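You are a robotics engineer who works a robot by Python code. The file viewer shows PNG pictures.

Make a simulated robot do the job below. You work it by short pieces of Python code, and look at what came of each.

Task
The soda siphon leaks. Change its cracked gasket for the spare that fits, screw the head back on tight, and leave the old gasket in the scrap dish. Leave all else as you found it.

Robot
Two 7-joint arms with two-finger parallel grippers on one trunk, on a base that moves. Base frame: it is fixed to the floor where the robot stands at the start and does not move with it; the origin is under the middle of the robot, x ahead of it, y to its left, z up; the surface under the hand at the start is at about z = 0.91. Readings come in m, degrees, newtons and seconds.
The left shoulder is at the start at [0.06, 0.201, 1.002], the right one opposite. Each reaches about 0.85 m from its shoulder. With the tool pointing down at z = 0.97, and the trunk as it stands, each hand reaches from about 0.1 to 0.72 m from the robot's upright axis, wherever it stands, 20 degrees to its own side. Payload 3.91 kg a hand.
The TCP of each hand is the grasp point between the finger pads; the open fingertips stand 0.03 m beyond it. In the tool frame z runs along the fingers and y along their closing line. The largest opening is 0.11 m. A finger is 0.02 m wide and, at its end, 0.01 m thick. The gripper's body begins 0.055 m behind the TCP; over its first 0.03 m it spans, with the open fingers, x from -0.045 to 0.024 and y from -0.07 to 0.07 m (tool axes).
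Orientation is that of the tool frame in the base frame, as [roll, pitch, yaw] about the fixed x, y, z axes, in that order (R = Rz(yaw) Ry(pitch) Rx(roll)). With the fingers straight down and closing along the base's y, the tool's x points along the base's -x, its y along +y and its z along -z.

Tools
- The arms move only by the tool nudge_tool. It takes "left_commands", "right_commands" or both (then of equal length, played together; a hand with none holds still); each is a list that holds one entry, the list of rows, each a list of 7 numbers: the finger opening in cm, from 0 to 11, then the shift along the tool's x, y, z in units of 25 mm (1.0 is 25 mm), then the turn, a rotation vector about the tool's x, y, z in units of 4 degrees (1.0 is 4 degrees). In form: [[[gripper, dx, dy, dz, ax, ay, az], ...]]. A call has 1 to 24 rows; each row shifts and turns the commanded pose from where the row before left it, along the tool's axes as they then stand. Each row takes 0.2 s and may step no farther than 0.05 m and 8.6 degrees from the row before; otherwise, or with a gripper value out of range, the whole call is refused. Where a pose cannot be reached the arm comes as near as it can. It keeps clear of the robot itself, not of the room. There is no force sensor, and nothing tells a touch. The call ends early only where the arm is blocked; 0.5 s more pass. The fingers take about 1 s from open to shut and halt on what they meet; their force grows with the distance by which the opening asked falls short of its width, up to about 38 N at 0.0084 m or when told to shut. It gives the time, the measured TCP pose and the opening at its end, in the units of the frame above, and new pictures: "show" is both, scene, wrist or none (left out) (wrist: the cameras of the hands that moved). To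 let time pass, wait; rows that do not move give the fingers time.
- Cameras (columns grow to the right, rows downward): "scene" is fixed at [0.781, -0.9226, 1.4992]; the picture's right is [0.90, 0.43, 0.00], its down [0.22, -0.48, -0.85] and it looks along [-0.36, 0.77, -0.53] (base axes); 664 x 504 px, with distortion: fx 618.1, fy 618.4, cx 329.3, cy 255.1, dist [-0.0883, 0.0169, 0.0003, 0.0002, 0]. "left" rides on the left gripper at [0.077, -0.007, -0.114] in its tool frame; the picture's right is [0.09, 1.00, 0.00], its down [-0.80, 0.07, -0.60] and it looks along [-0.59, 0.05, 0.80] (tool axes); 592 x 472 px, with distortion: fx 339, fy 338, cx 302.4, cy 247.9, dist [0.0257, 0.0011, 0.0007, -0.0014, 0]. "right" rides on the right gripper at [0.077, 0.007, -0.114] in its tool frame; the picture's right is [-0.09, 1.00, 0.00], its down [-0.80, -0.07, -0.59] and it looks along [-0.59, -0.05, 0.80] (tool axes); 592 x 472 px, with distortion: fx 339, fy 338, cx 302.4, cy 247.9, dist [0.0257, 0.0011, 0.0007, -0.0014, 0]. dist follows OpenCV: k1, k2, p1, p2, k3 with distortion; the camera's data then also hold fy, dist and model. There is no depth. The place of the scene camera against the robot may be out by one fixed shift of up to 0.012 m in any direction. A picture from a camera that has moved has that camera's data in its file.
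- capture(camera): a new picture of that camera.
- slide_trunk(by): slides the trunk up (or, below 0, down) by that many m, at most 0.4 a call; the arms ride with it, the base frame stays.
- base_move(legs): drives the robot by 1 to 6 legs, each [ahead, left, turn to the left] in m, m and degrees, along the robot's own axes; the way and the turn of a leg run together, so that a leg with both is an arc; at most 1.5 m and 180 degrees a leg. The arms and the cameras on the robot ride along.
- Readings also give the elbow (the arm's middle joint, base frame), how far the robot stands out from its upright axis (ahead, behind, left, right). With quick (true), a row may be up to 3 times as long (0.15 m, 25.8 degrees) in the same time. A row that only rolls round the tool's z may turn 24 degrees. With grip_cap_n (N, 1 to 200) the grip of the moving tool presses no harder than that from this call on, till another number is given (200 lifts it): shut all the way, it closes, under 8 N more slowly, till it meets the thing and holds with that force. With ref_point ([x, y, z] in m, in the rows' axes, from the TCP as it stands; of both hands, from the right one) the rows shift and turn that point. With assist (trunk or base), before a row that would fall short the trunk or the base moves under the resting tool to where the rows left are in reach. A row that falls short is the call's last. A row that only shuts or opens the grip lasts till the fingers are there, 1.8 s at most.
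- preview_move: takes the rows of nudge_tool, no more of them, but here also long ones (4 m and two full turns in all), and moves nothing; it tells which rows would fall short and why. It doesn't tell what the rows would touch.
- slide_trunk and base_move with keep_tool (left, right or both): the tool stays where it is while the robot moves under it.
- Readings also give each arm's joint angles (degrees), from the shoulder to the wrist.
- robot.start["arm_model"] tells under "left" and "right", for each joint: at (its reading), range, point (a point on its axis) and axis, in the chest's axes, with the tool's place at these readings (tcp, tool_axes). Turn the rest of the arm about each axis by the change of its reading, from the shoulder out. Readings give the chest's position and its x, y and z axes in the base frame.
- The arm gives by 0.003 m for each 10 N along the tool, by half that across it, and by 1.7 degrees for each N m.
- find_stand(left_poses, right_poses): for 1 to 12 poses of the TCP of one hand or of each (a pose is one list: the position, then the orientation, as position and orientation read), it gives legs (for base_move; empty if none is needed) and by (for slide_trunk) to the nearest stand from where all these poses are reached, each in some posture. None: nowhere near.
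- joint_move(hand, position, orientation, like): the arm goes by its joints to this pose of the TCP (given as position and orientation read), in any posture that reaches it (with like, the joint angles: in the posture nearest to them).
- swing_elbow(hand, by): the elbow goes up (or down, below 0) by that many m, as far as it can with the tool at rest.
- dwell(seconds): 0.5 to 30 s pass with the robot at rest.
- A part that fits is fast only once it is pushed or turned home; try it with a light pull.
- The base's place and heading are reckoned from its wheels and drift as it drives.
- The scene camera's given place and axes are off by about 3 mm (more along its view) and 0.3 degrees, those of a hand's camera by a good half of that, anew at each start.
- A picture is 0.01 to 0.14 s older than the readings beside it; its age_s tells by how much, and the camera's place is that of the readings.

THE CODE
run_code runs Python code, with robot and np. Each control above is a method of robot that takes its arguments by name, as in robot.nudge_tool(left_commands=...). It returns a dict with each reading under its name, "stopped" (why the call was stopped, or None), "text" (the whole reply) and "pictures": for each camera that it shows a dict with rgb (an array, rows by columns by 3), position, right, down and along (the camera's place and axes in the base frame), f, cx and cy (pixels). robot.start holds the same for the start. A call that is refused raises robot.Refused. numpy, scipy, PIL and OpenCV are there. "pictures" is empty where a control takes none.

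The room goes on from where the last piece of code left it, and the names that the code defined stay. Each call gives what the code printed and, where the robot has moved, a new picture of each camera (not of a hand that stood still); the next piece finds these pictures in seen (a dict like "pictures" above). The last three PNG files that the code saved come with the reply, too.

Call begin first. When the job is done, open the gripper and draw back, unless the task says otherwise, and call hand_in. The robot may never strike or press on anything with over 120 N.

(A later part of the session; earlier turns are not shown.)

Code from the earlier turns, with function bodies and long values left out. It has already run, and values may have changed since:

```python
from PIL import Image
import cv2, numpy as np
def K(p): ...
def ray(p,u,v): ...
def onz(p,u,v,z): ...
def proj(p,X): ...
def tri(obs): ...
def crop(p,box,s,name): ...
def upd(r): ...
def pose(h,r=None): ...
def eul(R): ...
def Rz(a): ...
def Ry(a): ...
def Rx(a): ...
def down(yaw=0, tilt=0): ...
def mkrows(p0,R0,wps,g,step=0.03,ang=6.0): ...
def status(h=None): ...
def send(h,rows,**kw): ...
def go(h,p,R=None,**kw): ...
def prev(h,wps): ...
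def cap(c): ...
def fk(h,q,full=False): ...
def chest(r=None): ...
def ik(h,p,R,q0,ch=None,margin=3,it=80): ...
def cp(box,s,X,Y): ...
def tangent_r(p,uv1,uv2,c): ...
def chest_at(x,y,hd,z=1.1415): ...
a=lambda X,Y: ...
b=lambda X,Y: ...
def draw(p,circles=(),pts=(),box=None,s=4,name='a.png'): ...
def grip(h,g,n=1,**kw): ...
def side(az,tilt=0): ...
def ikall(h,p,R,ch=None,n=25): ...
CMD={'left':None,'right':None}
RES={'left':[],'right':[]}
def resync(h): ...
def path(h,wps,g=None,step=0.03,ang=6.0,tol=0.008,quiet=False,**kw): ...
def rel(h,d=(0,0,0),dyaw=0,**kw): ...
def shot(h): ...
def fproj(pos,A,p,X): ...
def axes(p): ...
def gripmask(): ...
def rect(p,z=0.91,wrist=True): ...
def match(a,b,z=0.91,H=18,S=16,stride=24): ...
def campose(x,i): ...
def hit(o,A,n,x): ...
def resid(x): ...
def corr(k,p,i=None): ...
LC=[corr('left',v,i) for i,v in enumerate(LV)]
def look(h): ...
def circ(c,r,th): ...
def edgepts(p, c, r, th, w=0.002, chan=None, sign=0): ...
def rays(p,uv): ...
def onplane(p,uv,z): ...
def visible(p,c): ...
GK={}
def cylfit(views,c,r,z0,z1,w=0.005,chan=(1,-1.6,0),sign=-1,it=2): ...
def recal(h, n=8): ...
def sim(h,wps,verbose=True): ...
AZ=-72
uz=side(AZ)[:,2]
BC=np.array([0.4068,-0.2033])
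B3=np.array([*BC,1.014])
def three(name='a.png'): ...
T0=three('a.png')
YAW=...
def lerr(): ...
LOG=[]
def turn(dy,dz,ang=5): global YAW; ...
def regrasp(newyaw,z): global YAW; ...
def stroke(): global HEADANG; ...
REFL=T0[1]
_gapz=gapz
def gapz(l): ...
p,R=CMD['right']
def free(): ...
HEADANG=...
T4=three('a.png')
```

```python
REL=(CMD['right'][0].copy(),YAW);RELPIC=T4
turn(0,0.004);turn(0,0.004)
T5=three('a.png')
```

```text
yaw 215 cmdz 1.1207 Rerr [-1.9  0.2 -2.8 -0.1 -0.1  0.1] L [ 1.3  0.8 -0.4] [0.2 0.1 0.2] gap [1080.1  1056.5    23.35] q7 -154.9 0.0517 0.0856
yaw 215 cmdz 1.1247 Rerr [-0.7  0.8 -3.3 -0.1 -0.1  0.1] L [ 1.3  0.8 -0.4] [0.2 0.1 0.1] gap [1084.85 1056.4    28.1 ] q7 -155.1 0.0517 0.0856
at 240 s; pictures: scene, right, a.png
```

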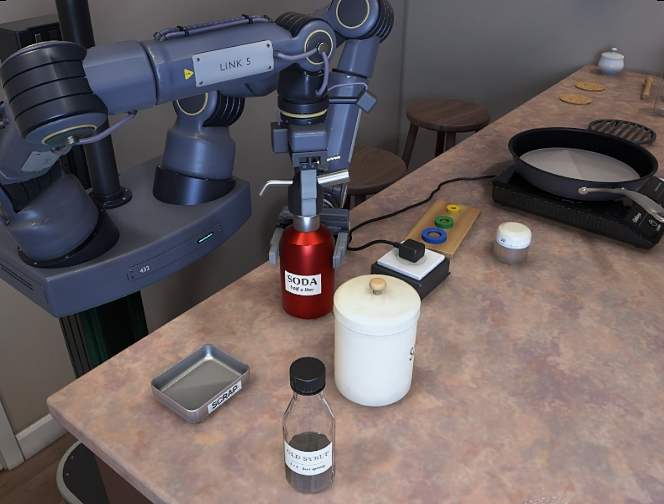

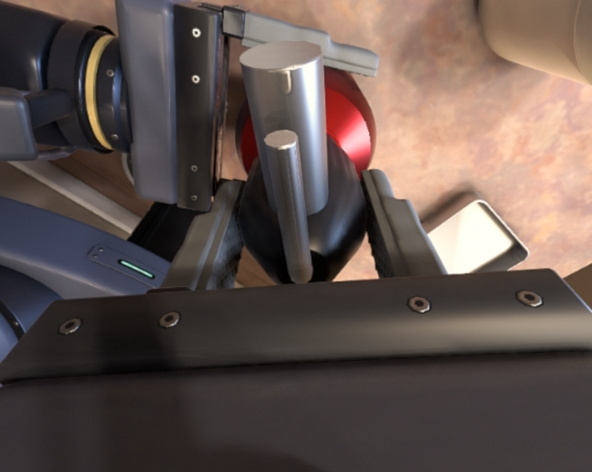

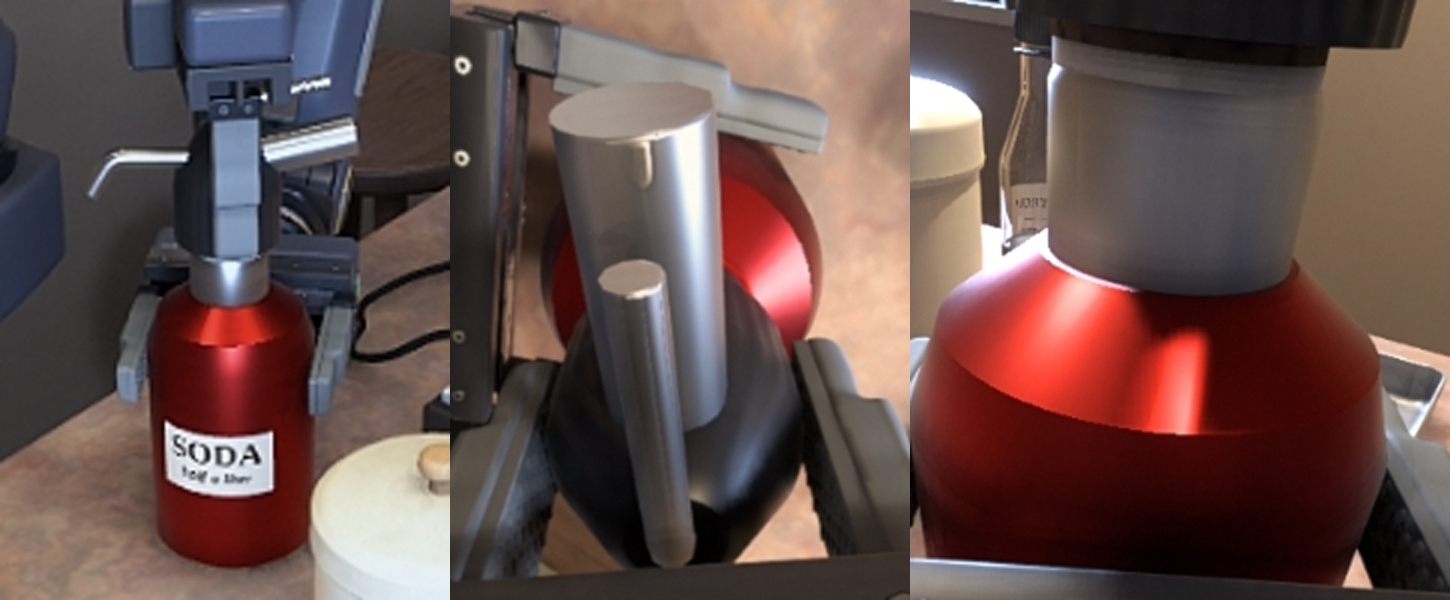

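```python
REL2=(CMD['right'][0].copy(),YAW)
rel('right',(0,0,0.012),step=0.004);T6=three('a.png')
rel('right',(0,0,0.015),step=0.005);T7=three('b.png')
crop(T7[0],(270,160,350,250),10,'c.png')
```

```text
right at [ 0.4037 -0.2005  1.1336] err mm [-2.6  0.7 -3.1] deg [-0.  -0.1  0.1] gap 0.0517 q [-2.4, 56.4, 65.6, 82.2, -58.2, 93.5, -155.7] chz 1.141
right at [ 0.404  -0.2016  1.1489] err mm [-2.3 -0.4 -2.8] deg [-0.1 -0.1  0.1] gap 0.0517 q [-2.9, 56.0, 67.0, 80.5, -57.9, 95.9, -156.0] chz 1.1394
at 242 s; pictures: scene, right, a.png, b.png, c.png
```

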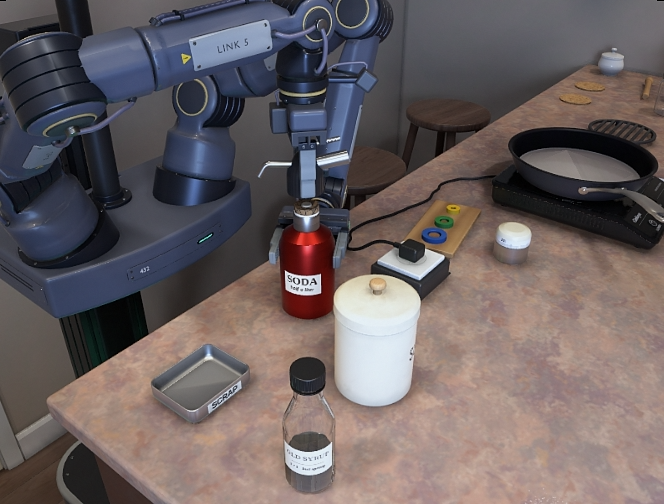

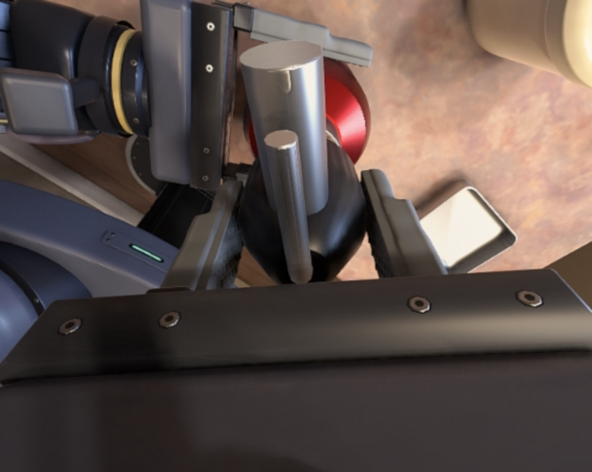

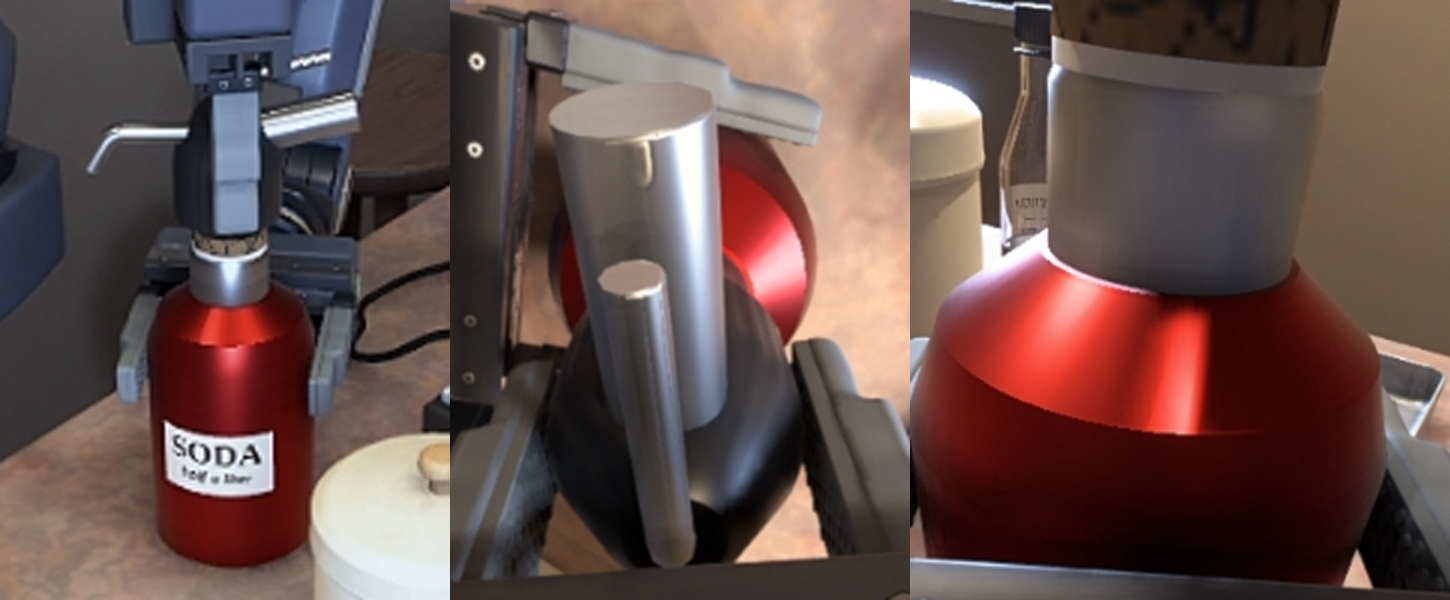

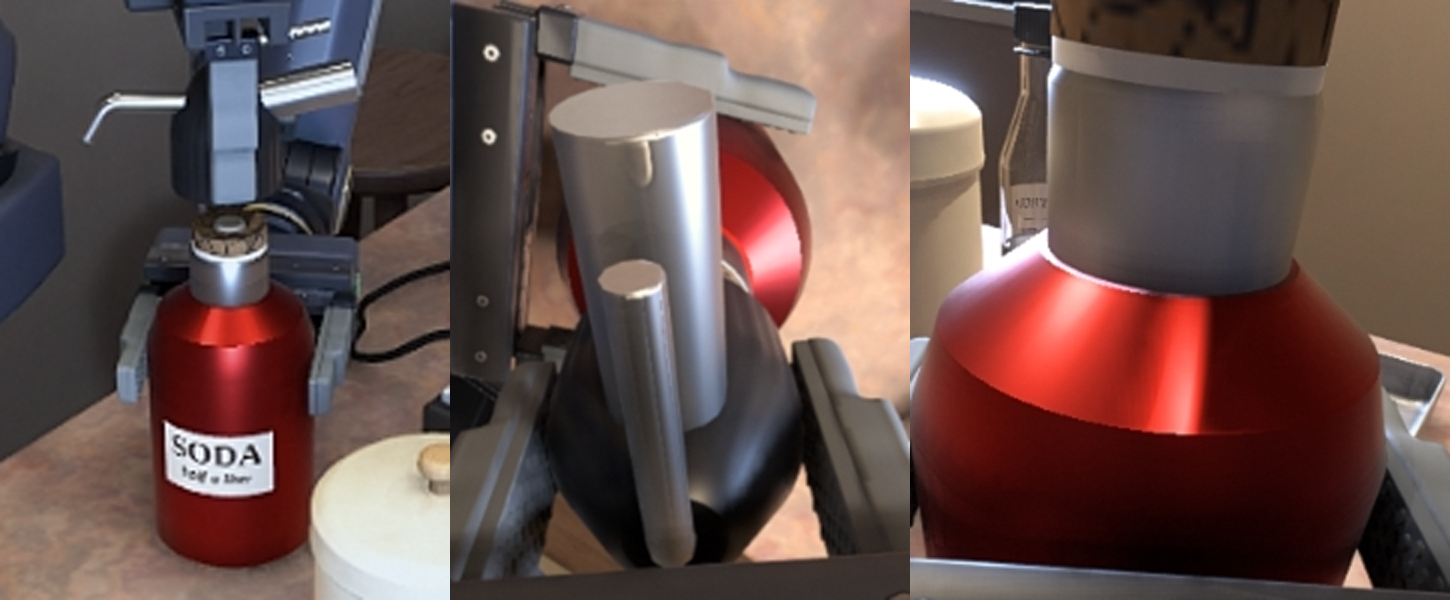

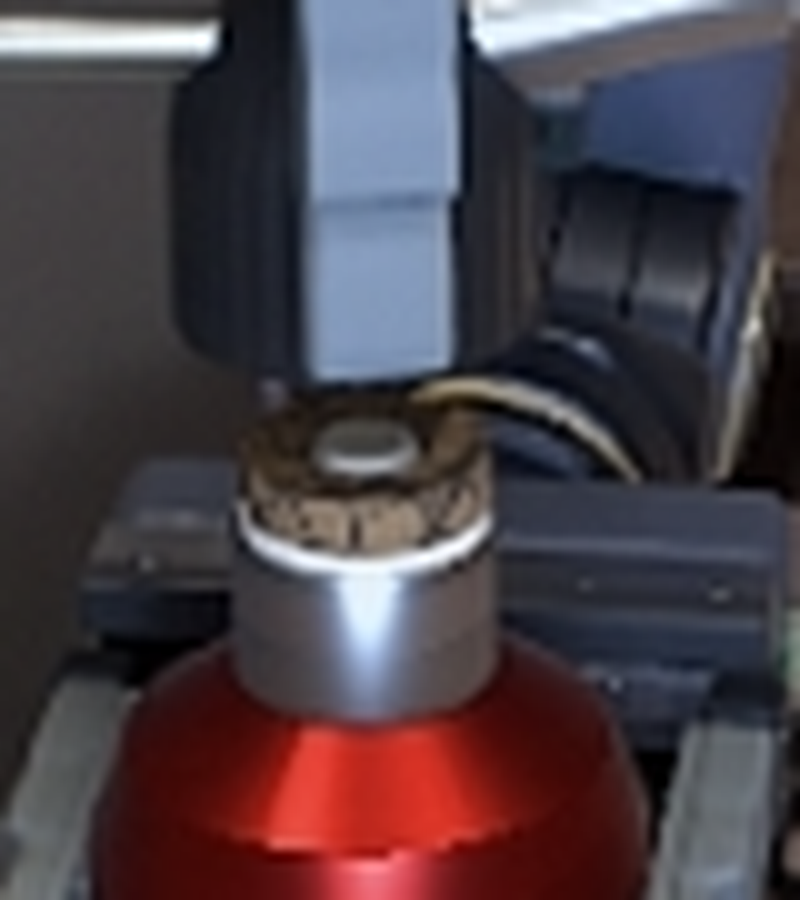

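```python
print(np.mean(RES['right'][-5:],0))
WR=[([0.406,-0.21,1.19],down(215)),([0.38,-0.33,1.20],down(150)),([0.28,-0.50,1.20],down(80)),([0.20,-0.60,1.20],down(30))]
sim('right',WR)
path('right',WR[:1],step=0.02)
```

```text
[-1.66    0.08   -2.9167 -0.0589 -0.0902  0.12  ]
[ 0.406 -0.21   1.19 ] [  -4.   53.   69.   76.  -56.  101. -159.] 0.0001 elbow [ 0.2353 -0.4643  1.3358]
[ 0.38 -0.33  1.2 ] [  13.   36.   63.   86.  -44.   94. -110.] 0.0002 elbow [ 0.1408 -0.529   1.3818]
[ 0.28 -0.5   1.2 ] [ 48.   5.  55.  99. -24.  82. -82.] 0.0 elbow [-0.0286 -0.488   1.4495]
[ 0.2 -0.6  1.2] [ 63.  -7.  40.  99. -14.  78. -64.] 0.0 elbow [-0.0522 -0.4272  1.4677]
right at [ 0.4063 -0.2092  1.1904] err mm [0.3 0.8 0.4] deg [-0.  -0.1  0.1] gap 0.0517 q [-4.0, 52.9, 68.1, 75.8, -55.6, 100.5, -159.0] chz 1.1395
at 243 s; pictures: scene, right
```

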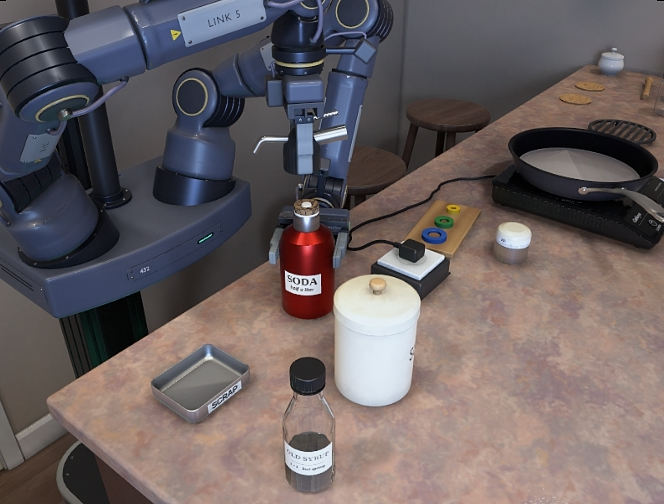

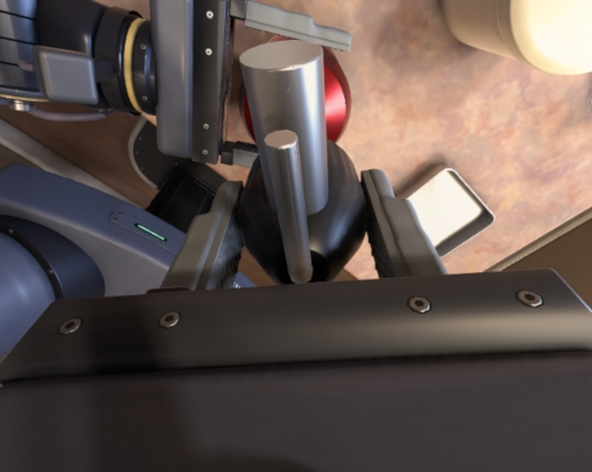

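```python
path('right',WR[1:2],step=0.02,ang=6);RN1=look('right')
path('right',WR[2:],step=0.02,ang=6)
SG0=look('scene');LG0=look('left');crop(SG0,(280,185,335,240),16,'a.png');Image.fromarray(RN1['rgb']).save('b.png')
```

```text
right at [ 0.3806 -0.3311  1.1976] err mm [ 0.6 -1.1 -2.4] deg [-0.  0.  0.] gap 0.0517 q [13.1, 35.8, 62.8, 85.9, -44.3, 93.9, -110.1] chz 1.1408
right at [ 0.2007 -0.5982  1.1979] err mm [ 0.7  1.8 -2.1] deg [ 0.1 -0.1  0.2] gap 0.0517 q [62.0, -6.9, 39.1, 99.8, -14.4, 77.8, -63.8] chz 1.1411
at 251 s; pictures: scene, right, left, a.png, b.png
```

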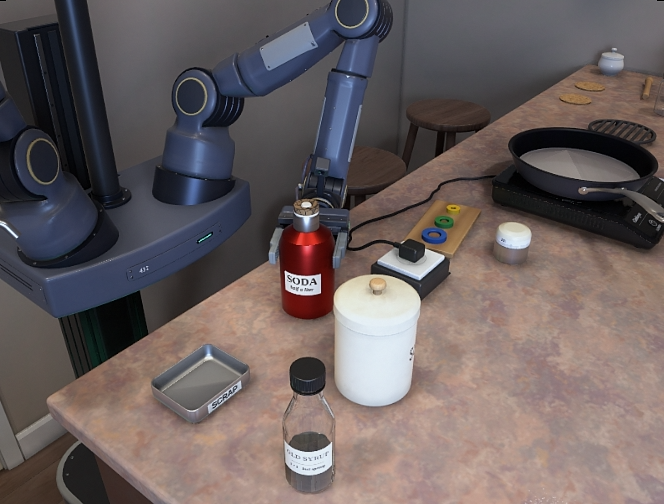

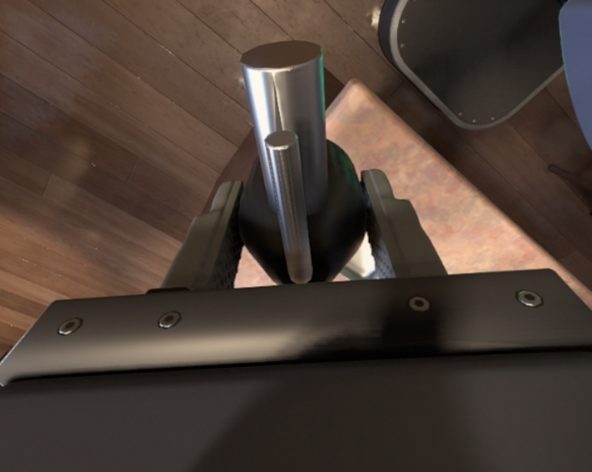

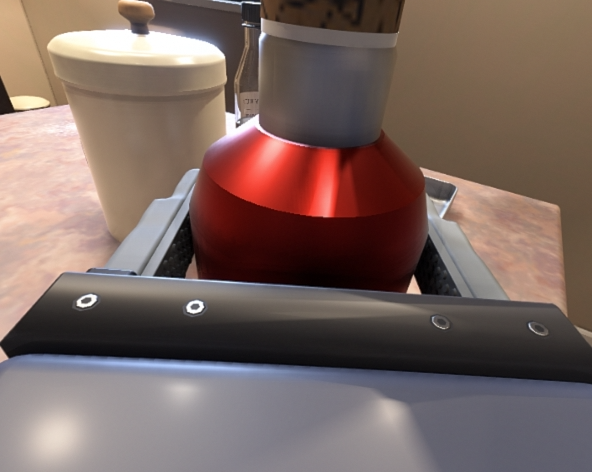

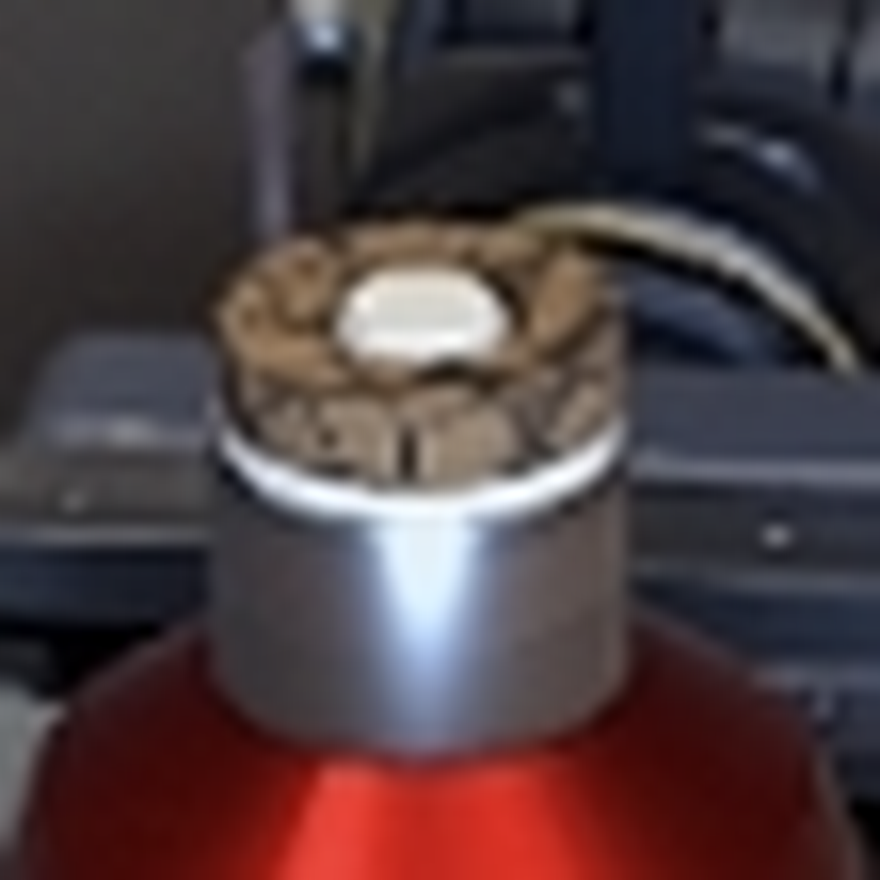

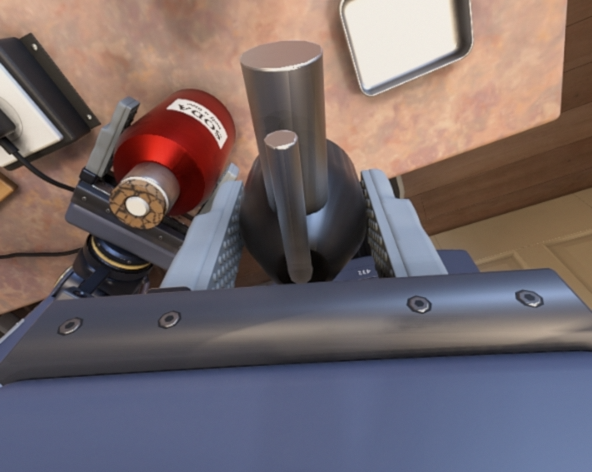

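```python
LHOLD=(CMD['left'][0].copy(),CMD['left'][1].copy())
grip('left',9.3);grip('left',11)
go('left',B3+[0,0,0.025]-0.005*uz,side(AZ),step=0.01);N1=look('left')
go('left',B3+[0,0,0.06]-0.02*uz,side(AZ),step=0.015);N2=look('left')
crop(N1,(230,20,430,200),5,'a.png');crop(N2,(230,60,430,240),5,'b.png')
```

```text
left gap 0.0927 pos [0.4075, -0.2015, 1.013] [-177.7, -89.6, -74.3]
left gap 0.11 pos [0.406, -0.2027, 1.0122] [175.4, -89.7, -67.4]
left at [ 0.4061 -0.1984  1.0361] err mm [ 0.8  0.1 -2.9] deg [0.3 0.1 0. ] gap 0.11 q [13.5, 48.8, 2.5, 127.1, 109.6, 69.4, -7.2] chz 1.1411
left at [ 0.4002 -0.1825  1.0745] err mm [-0.4  1.8  0.5] deg [0.4 0.2 0.1] gap 0.11 q [14.0, 40.1, 2.5, 130.5, 107.5, 68.0, -1.7] chz 1.1411
at 255 s; pictures: scene, left, a.png, b.png
```

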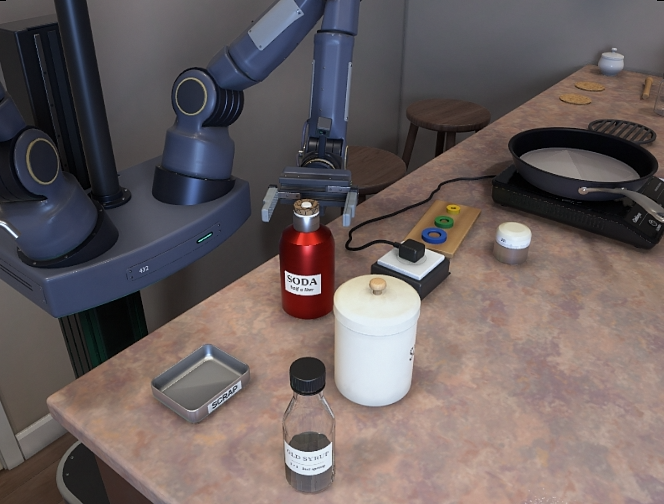

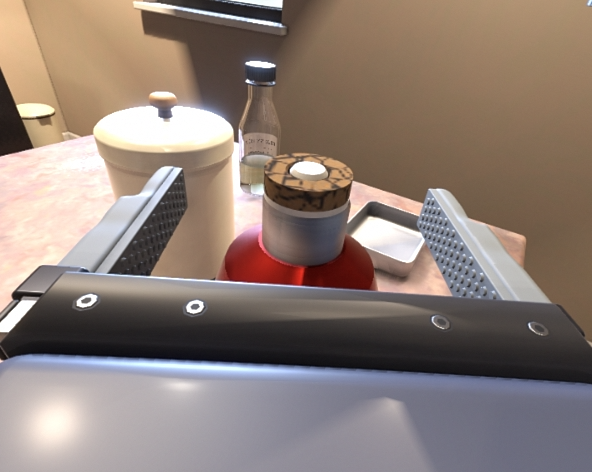

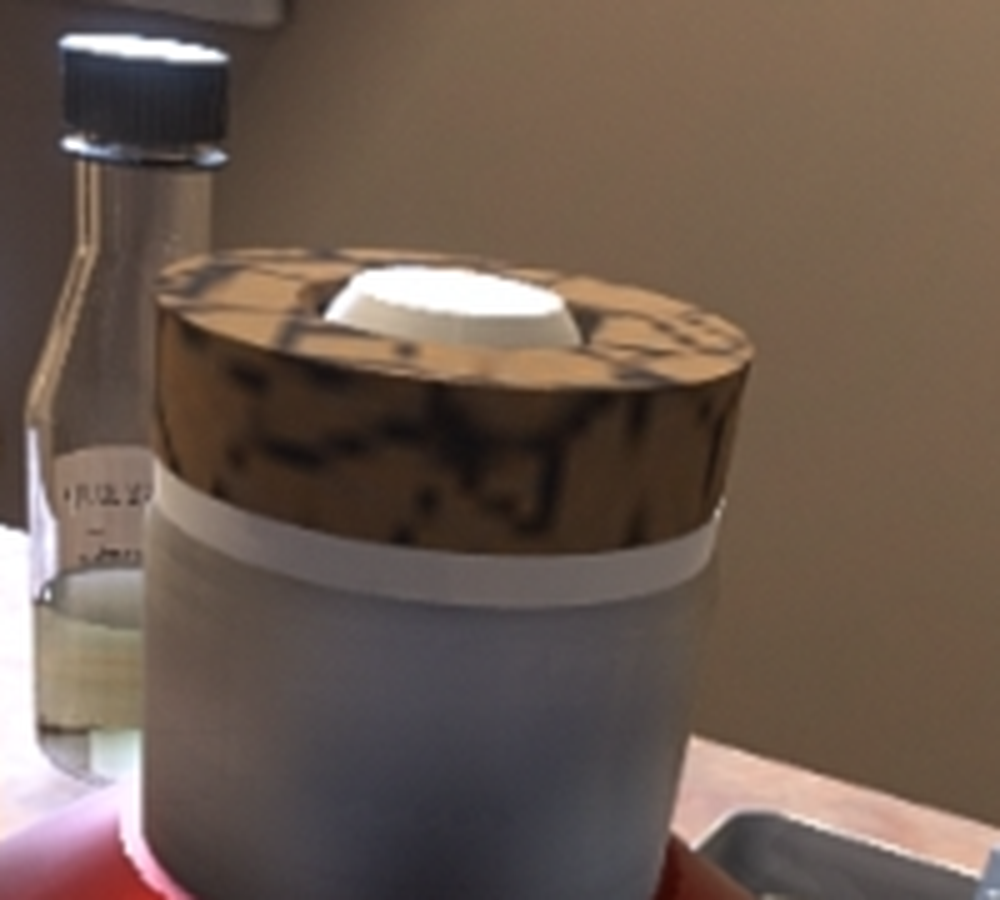

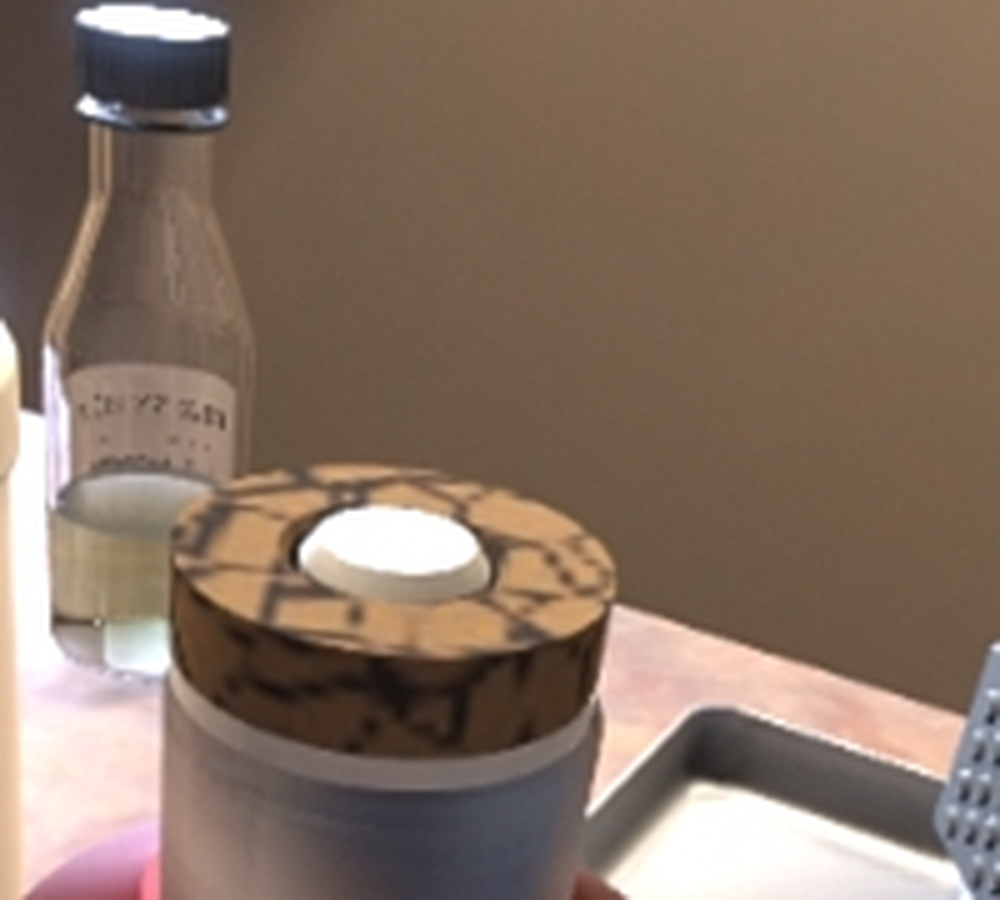

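```python
GY=-50
WL2=[([0.385,-0.12,1.12],side(AZ,10)),([0.37,-0.06,1.18],side(AZ,60)),([0.37,-0.12,1.20],down(30)),([0.39,-0.19,1.18],down(GY))]
sim('left',WL2+[([*BC,1.115],down(GY)),([0.358,-0.435,1.18],down(GY)),([0.358,-0.435,0.96],down(GY))])
```

```text
[ 0.385 -0.12   1.12 ] [ 16.  18.  -3. 134.  91.  60.  20.] 0.0002 elbow [0.2017 0.1495 1.4326]
[ 0.37 -0.06  1.18] [  4.  -5.   8. 116.   7.  54. 118.] 0.0 elbow [0.0677 0.1556 1.4583]
[ 0.37 -0.12  1.2 ] [-10.  14.  21.  98. -22.  81.  80.] 0.0 elbow [0.1726 0.1165 1.4541]
[ 0.39 -0.19  1.18] [ -8.  28.  34.  90. -31.  82.  12.] 0.0002 elbow [0.2444 0.0827 1.428 ]
[ 0.407 -0.203  1.115] [ -7.  35.  31.  92. -35.  73.  14.] 0.0 elbow [0.2755 0.0653 1.4091]
[ 0.358 -0.435  1.18 ] [-39.  63.  30.  43. -37.  96.  23.] 0.0 elbow [ 0.2696 -0.1377  1.3506]
[ 0.358 -0.435  0.96 ] [-32.  75.  26.  63. -43.  67.  31.] 0.0 elbow [ 0.3116 -0.1508  1.285 ]
at 255 s; pictures: none, as the robot has not moved
```

```python
path('left',WL2[:3],ang=7)
go('left',[0.40,-0.20,1.165],down(30));N3=look('left')
go('left',[0.41,-0.20,1.165],down(-120),ang=8);N4=look('left')
go('left',[*BC,1.16],down(GY),ang=8);N5=look('left')
Image.fromarray(np.hstack([cv2.resize(v['rgb'][70:230,230:390],(480,480),interpolation=cv2.INTER_CUBIC) for v in (N3,N4,N5)])).save('a.png')
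```

```text
left at [ 0.3695 -0.1186  1.1999] err mm [-0.5  1.4 -0.1] deg [ 0.6 -0.  -0.3] gap 0.11 q [-10.1, 13.8, 21.5, 97.8, -22.7, 81.3, 80.1] chz 1.1401
left at [ 0.4    -0.201   1.1625] err mm [ 0.  -1.  -2.5] deg [ 0.2  0.1 -0.1] gap 0.11 q [-16.7, 28.9, 20.8, 89.2, -26.8, 77.7, 88.2] chz 1.1401
left at [ 0.409  -0.1986  1.1653] err mm [-1.   1.4  0.3] deg [ 0.1 -0.   0.1] gap 0.11 q [2.5, 37.2, 50.9, 87.1, -42.0, 86.4, -51.5] chz 1.1404
left at [ 0.4058 -0.2014  1.1606] err mm [-1.   1.9  0.6] deg [ 0.1 -0.   0.4] gap 0.11 q [-6.1, 32.9, 36.5, 88.0, -34.7, 81.2, 14.0] chz 1.1396
at 268 s; pictures: scene, left, a.png
```

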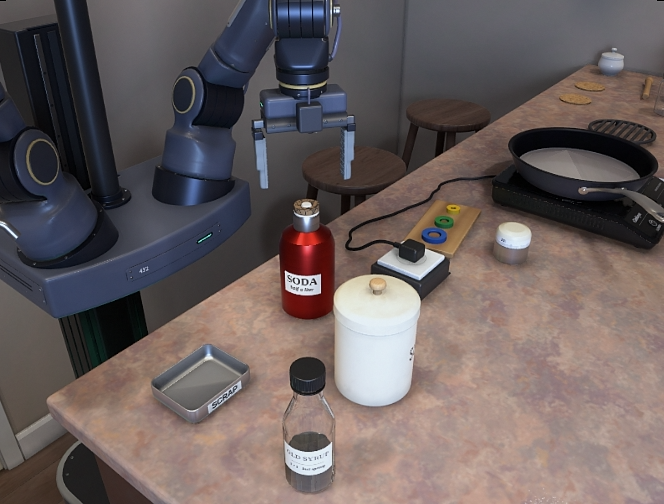

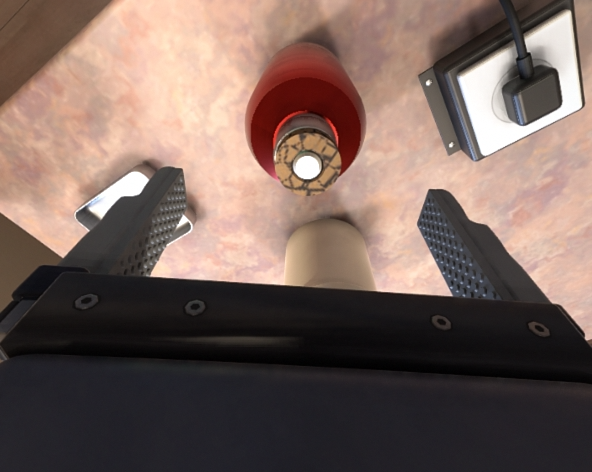

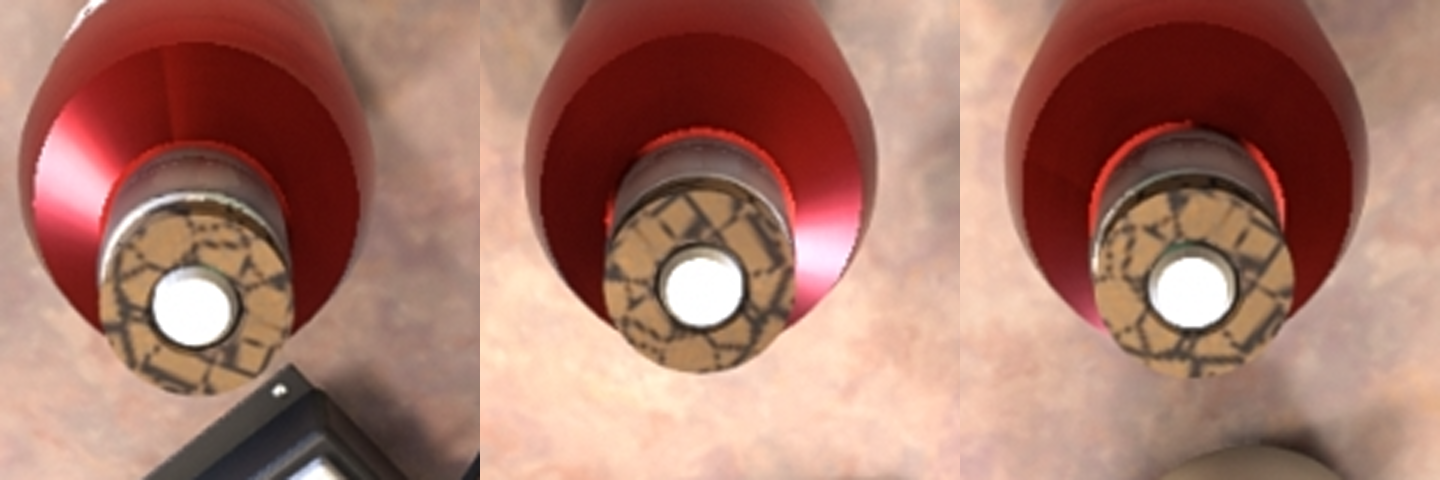

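```python
def spig(p,guess,thr=235):
    u,v=proj(p,guess)[0];m=(p['rgb'].min(2)>thr).astype(np.uint8)
    n,lab,st,cen=cv2.connectedComponentsWithStats(m)
    k=min([i for i in range(1,n) if st[i,4]>30],key=lambda i:np.hypot(cen[i,0]-u,cen[i,1]-v));return cen[k],st[k]
obs=[]
for p in (N1,N2,N3,N4,N5):
    c,st=spig(p,[*BC,1.093]);obs.append((p,*c));print(c,st)
SP,e=tri(obs);print(SP,e);print(tri(obs[2:]))
for p,u,v in obs: print(onz(p,u,v,SP[2]))
zt=SP[2]-0.0013
cs=[([*SP[:2],zt],0.019),([*SP[:2],zt-0.0095],0.019),([*SP[:2],zt],0.0092),(SP,0.0068)]
draw(N1,cs,[],(250,60,390,160),8,'a.png');draw(N5,cs,[],(260,115,355,205),10,'b.png')
c=GK['green'][0];draw(LC[2],[(c,0.019),(c,0.0092),(c-[0,0,0.0095],0.019),(c-[0,0,0.008],0.008)],[],(275,125,365,215),10,'c.png')
```

```text
[319.1053  78.0827] [296  74  46  10 266]
[308.271  167.5806] [290 162  35  12 310]
[293.2028 172.9717] [282 162  24  23 424]
[304.3675 166.4916] [293 156  24  22 419]
[306.8714 167.3452] [295 156  24  23 420]
[ 0.408  -0.2024  1.0931] [0.001, 0.001, 0.0004, 0.0001, 0.0016]
(array([ 0.4075, -0.2027,  1.092 ]), [0.0005, 0.0004, 0.0008])
[ 0.4097 -0.2061  1.0931]
[ 0.4089 -0.2019  1.0931]
[ 0.4076 -0.2026  1.0931]
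[ 0.4081 -0.2024  1.0931]
[ 0.4063 -0.2025  1.0931]
at 268 s; pictures: a.png, b.png, c.png
```

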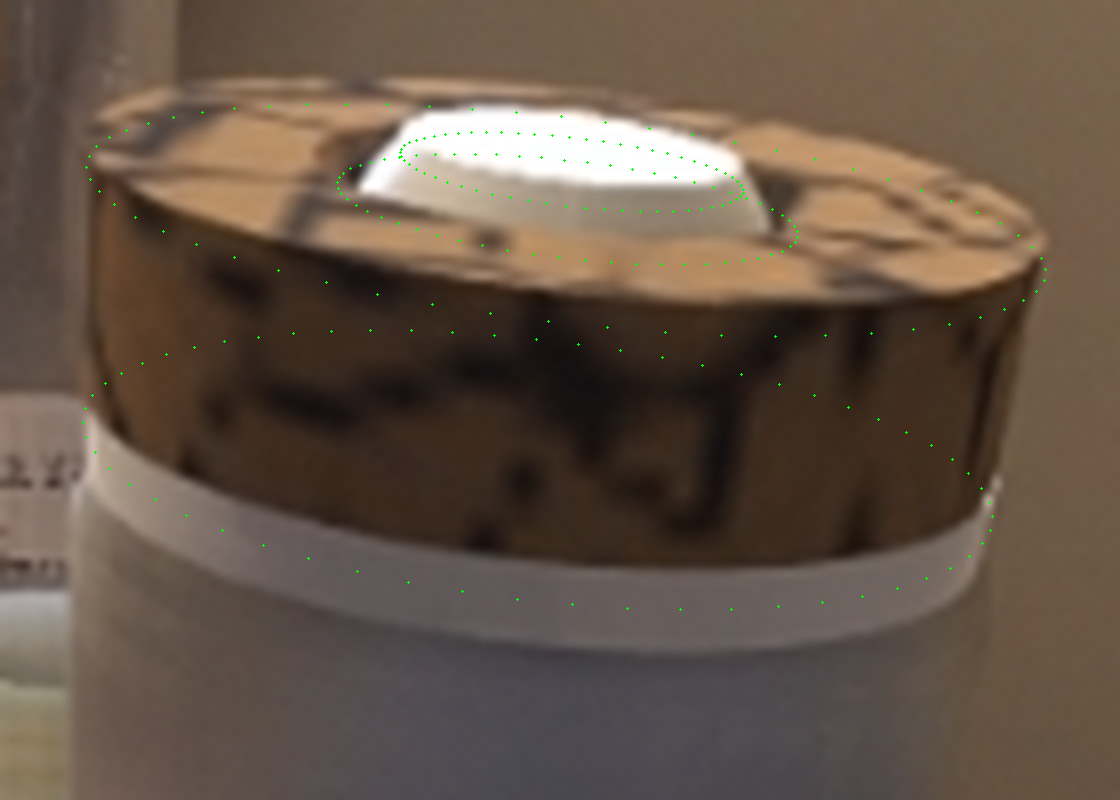

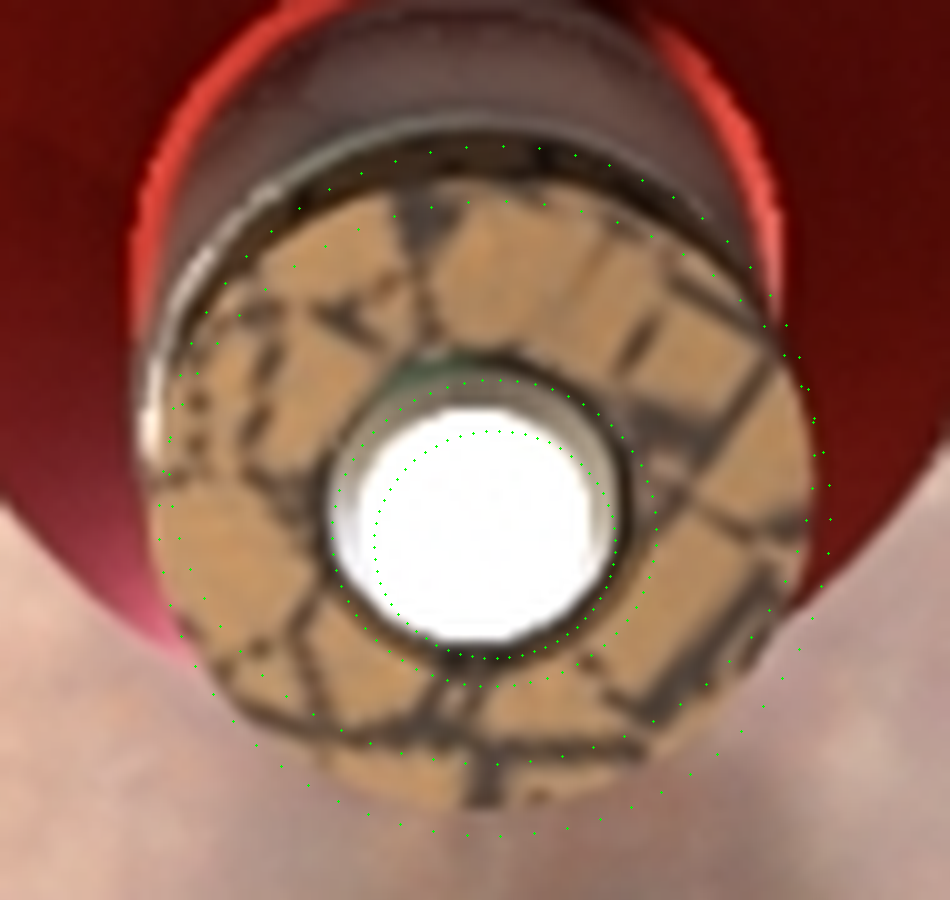

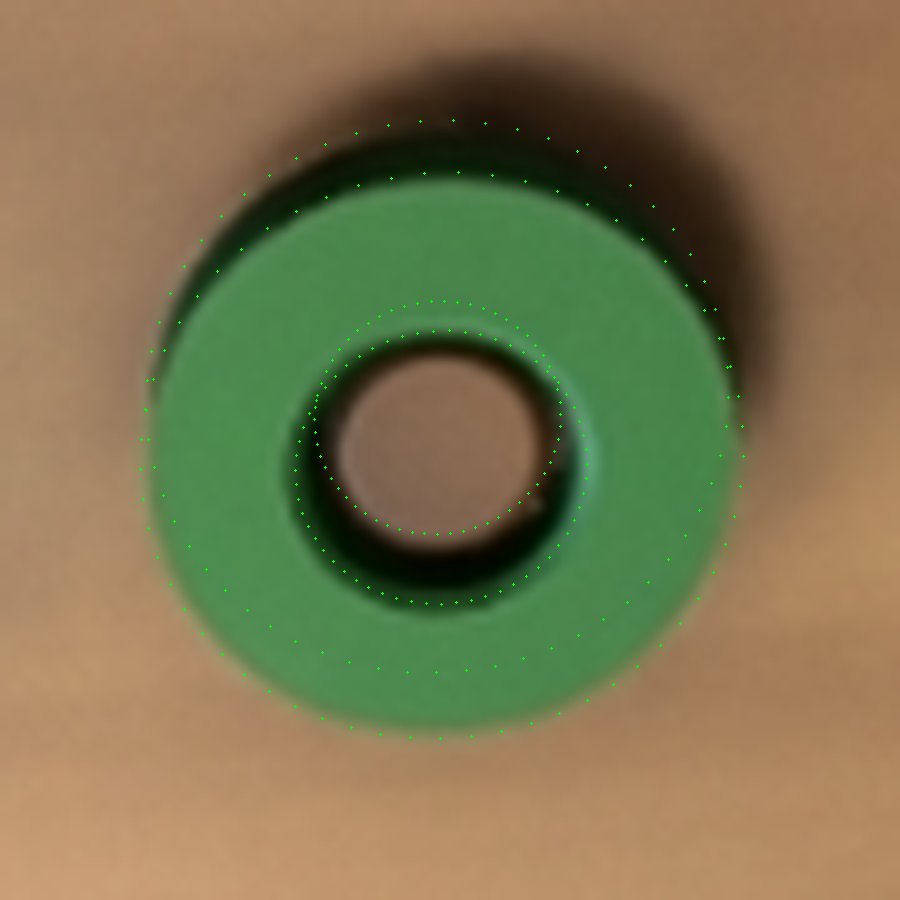

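```python
print(np.mean(RES['left'][-6:],0))
ZS=1.0935
def spigoff(p,z=ZS):
    c,st=spig(p,[*SP[:2],z]);X=onz(p,*c,z);return X,X-p['tp']
go('left',[0.4072,-0.2035,1.135],down(GY),g=5.2,step=0.012);n=look('left');print(spigoff(n))
go('left',[0.4072,-0.2035,1.1165],down(GY),step=0.006);n=look('left');print(spigoff(n))
s=look('scene');crop(s,(270,175,345,240),14,'a.png');crop(n,(220,130,400,280),6,'b.png')
```

```text
[-0.3458  0.9373 -0.6833  0.2667  0.0598  0.0335]
left at [ 0.4052 -0.2028  1.1348] err mm [-2.   0.7 -0.2] deg [ 0.3 -0.   0.1] gap 0.0525 q [-5.7, 34.4, 35.5, 90.6, -35.9, 77.6, 14.7] chz 1.1396
(array([ 0.4066, -0.2018,  1.0935]), array([ 0.0014,  0.001 , -0.0413]))
left at [ 0.4073 -0.2017  1.1161] err mm [ 0.1  1.8 -0.4] deg [ 0.3 -0.   0.1] gap 0.0525 q [-5.2, 35.4, 34.6, 92.5, -36.8, 74.8, 15.2] chz 1.1396
(array([ 0.4073, -0.2018,  1.0935]), array([-0.    , -0.0001, -0.0226]))
at 270 s; pictures: scene, left, a.png, b.png
```

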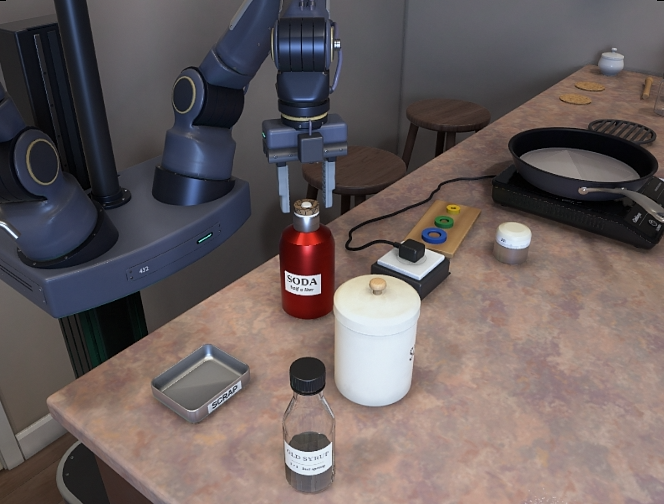

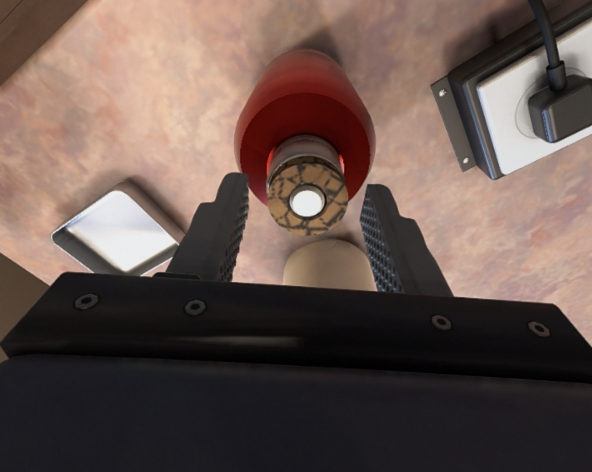

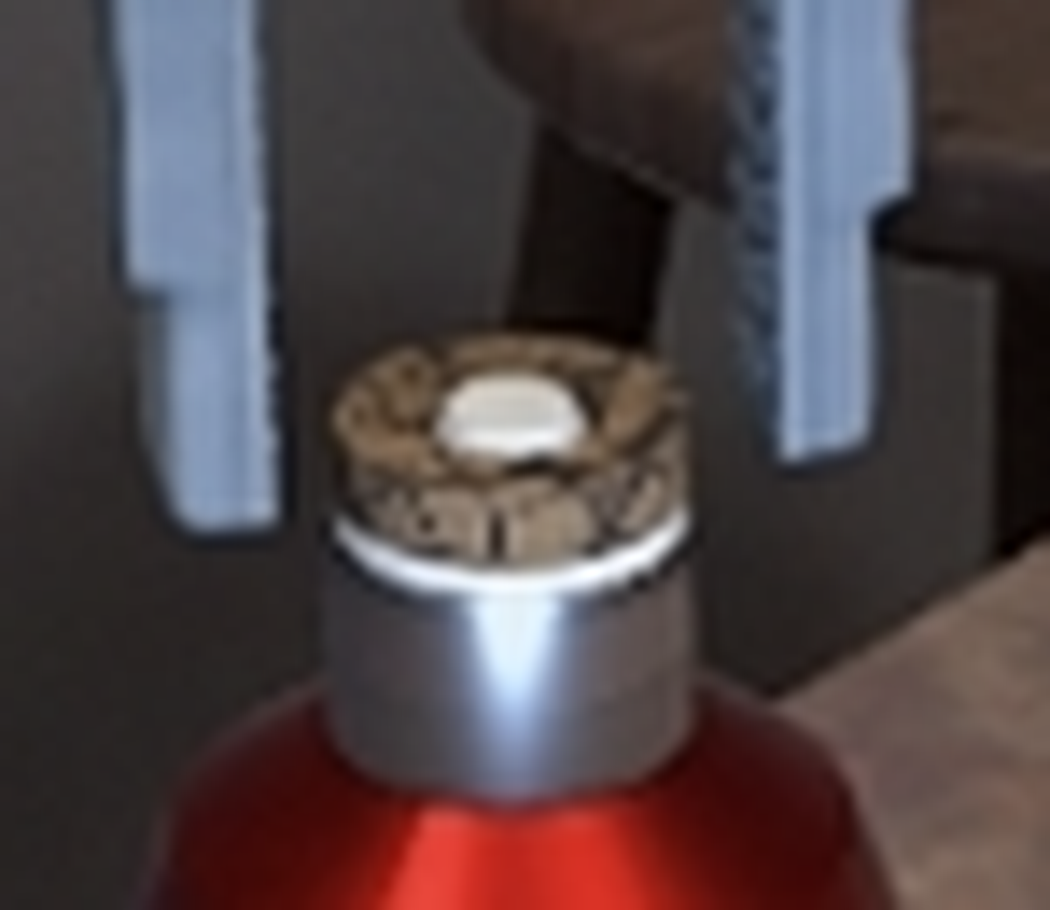

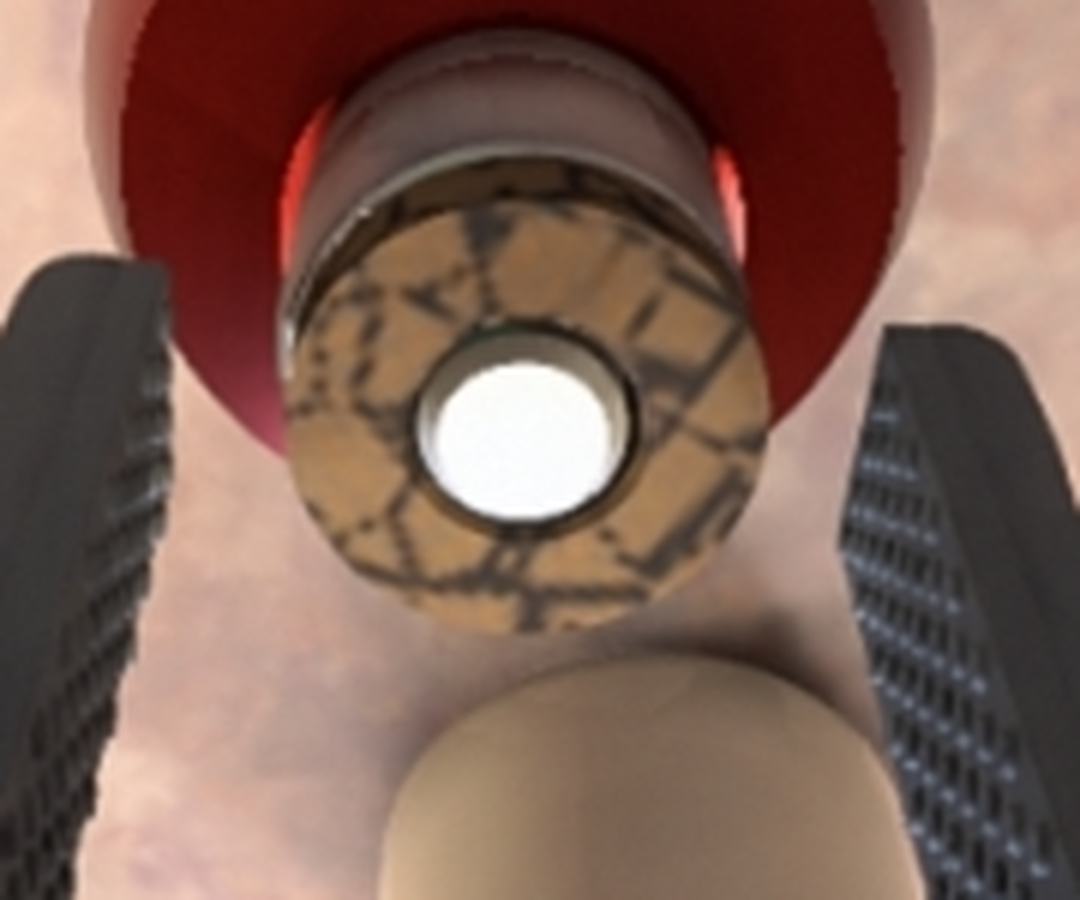

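```python
rel('left',(0,0,-0.0012))
grip('left',4.4);grip('left',0,2,grip_cap_n=20)
OLDGRIP=(CMD['left'][0].copy(),CMD['left'][1].copy(),pose('left')[0])
def two(name,box=(270,175,345,250)):
    s=look('scene');l=look('left')
    a=cv2.resize(s['rgb'][box[1]:box[3],box[0]:box[2]],(675,675),interpolation=cv2.INTER_CUBIC);b=cv2.resize(l['rgb'][115:265,232:382],(675,675),interpolation=cv2.INTER_CUBIC)
    Image.fromarray(np.hstack([a,b])).save(name);return s,l
O0=two('a.png')
rel('left',(0,0,0.005),step=0.0017)
O1=two('b.png')
```

```text
left at [ 0.4067 -0.2017  1.1139] err mm [-0.5  1.8 -1.4] deg [ 0.3 -0.   0.1] gap 0.0525 q [-5.2, 35.5, 34.5, 92.7, -36.9, 74.5, 15.4] chz 1.1396
left gap 0.0437 pos [0.4064, -0.2029, 1.1152] [179.9, -0.5, 130.1]
left gap 0.0362 pos [0.4061, -0.2026, 1.1151] [179.9, -0.1, 130.1]
left at [ 0.4065 -0.2016  1.1206] err mm [-0.7  1.9  0.3] deg [ 0.1 -0.   0.1] gap 0.0362 q [-5.3, 35.1, 34.7, 92.1, -36.5, 75.2, 14.9] chz 1.1396
at 274 s; pictures: scene, left, a.png, b.png
```

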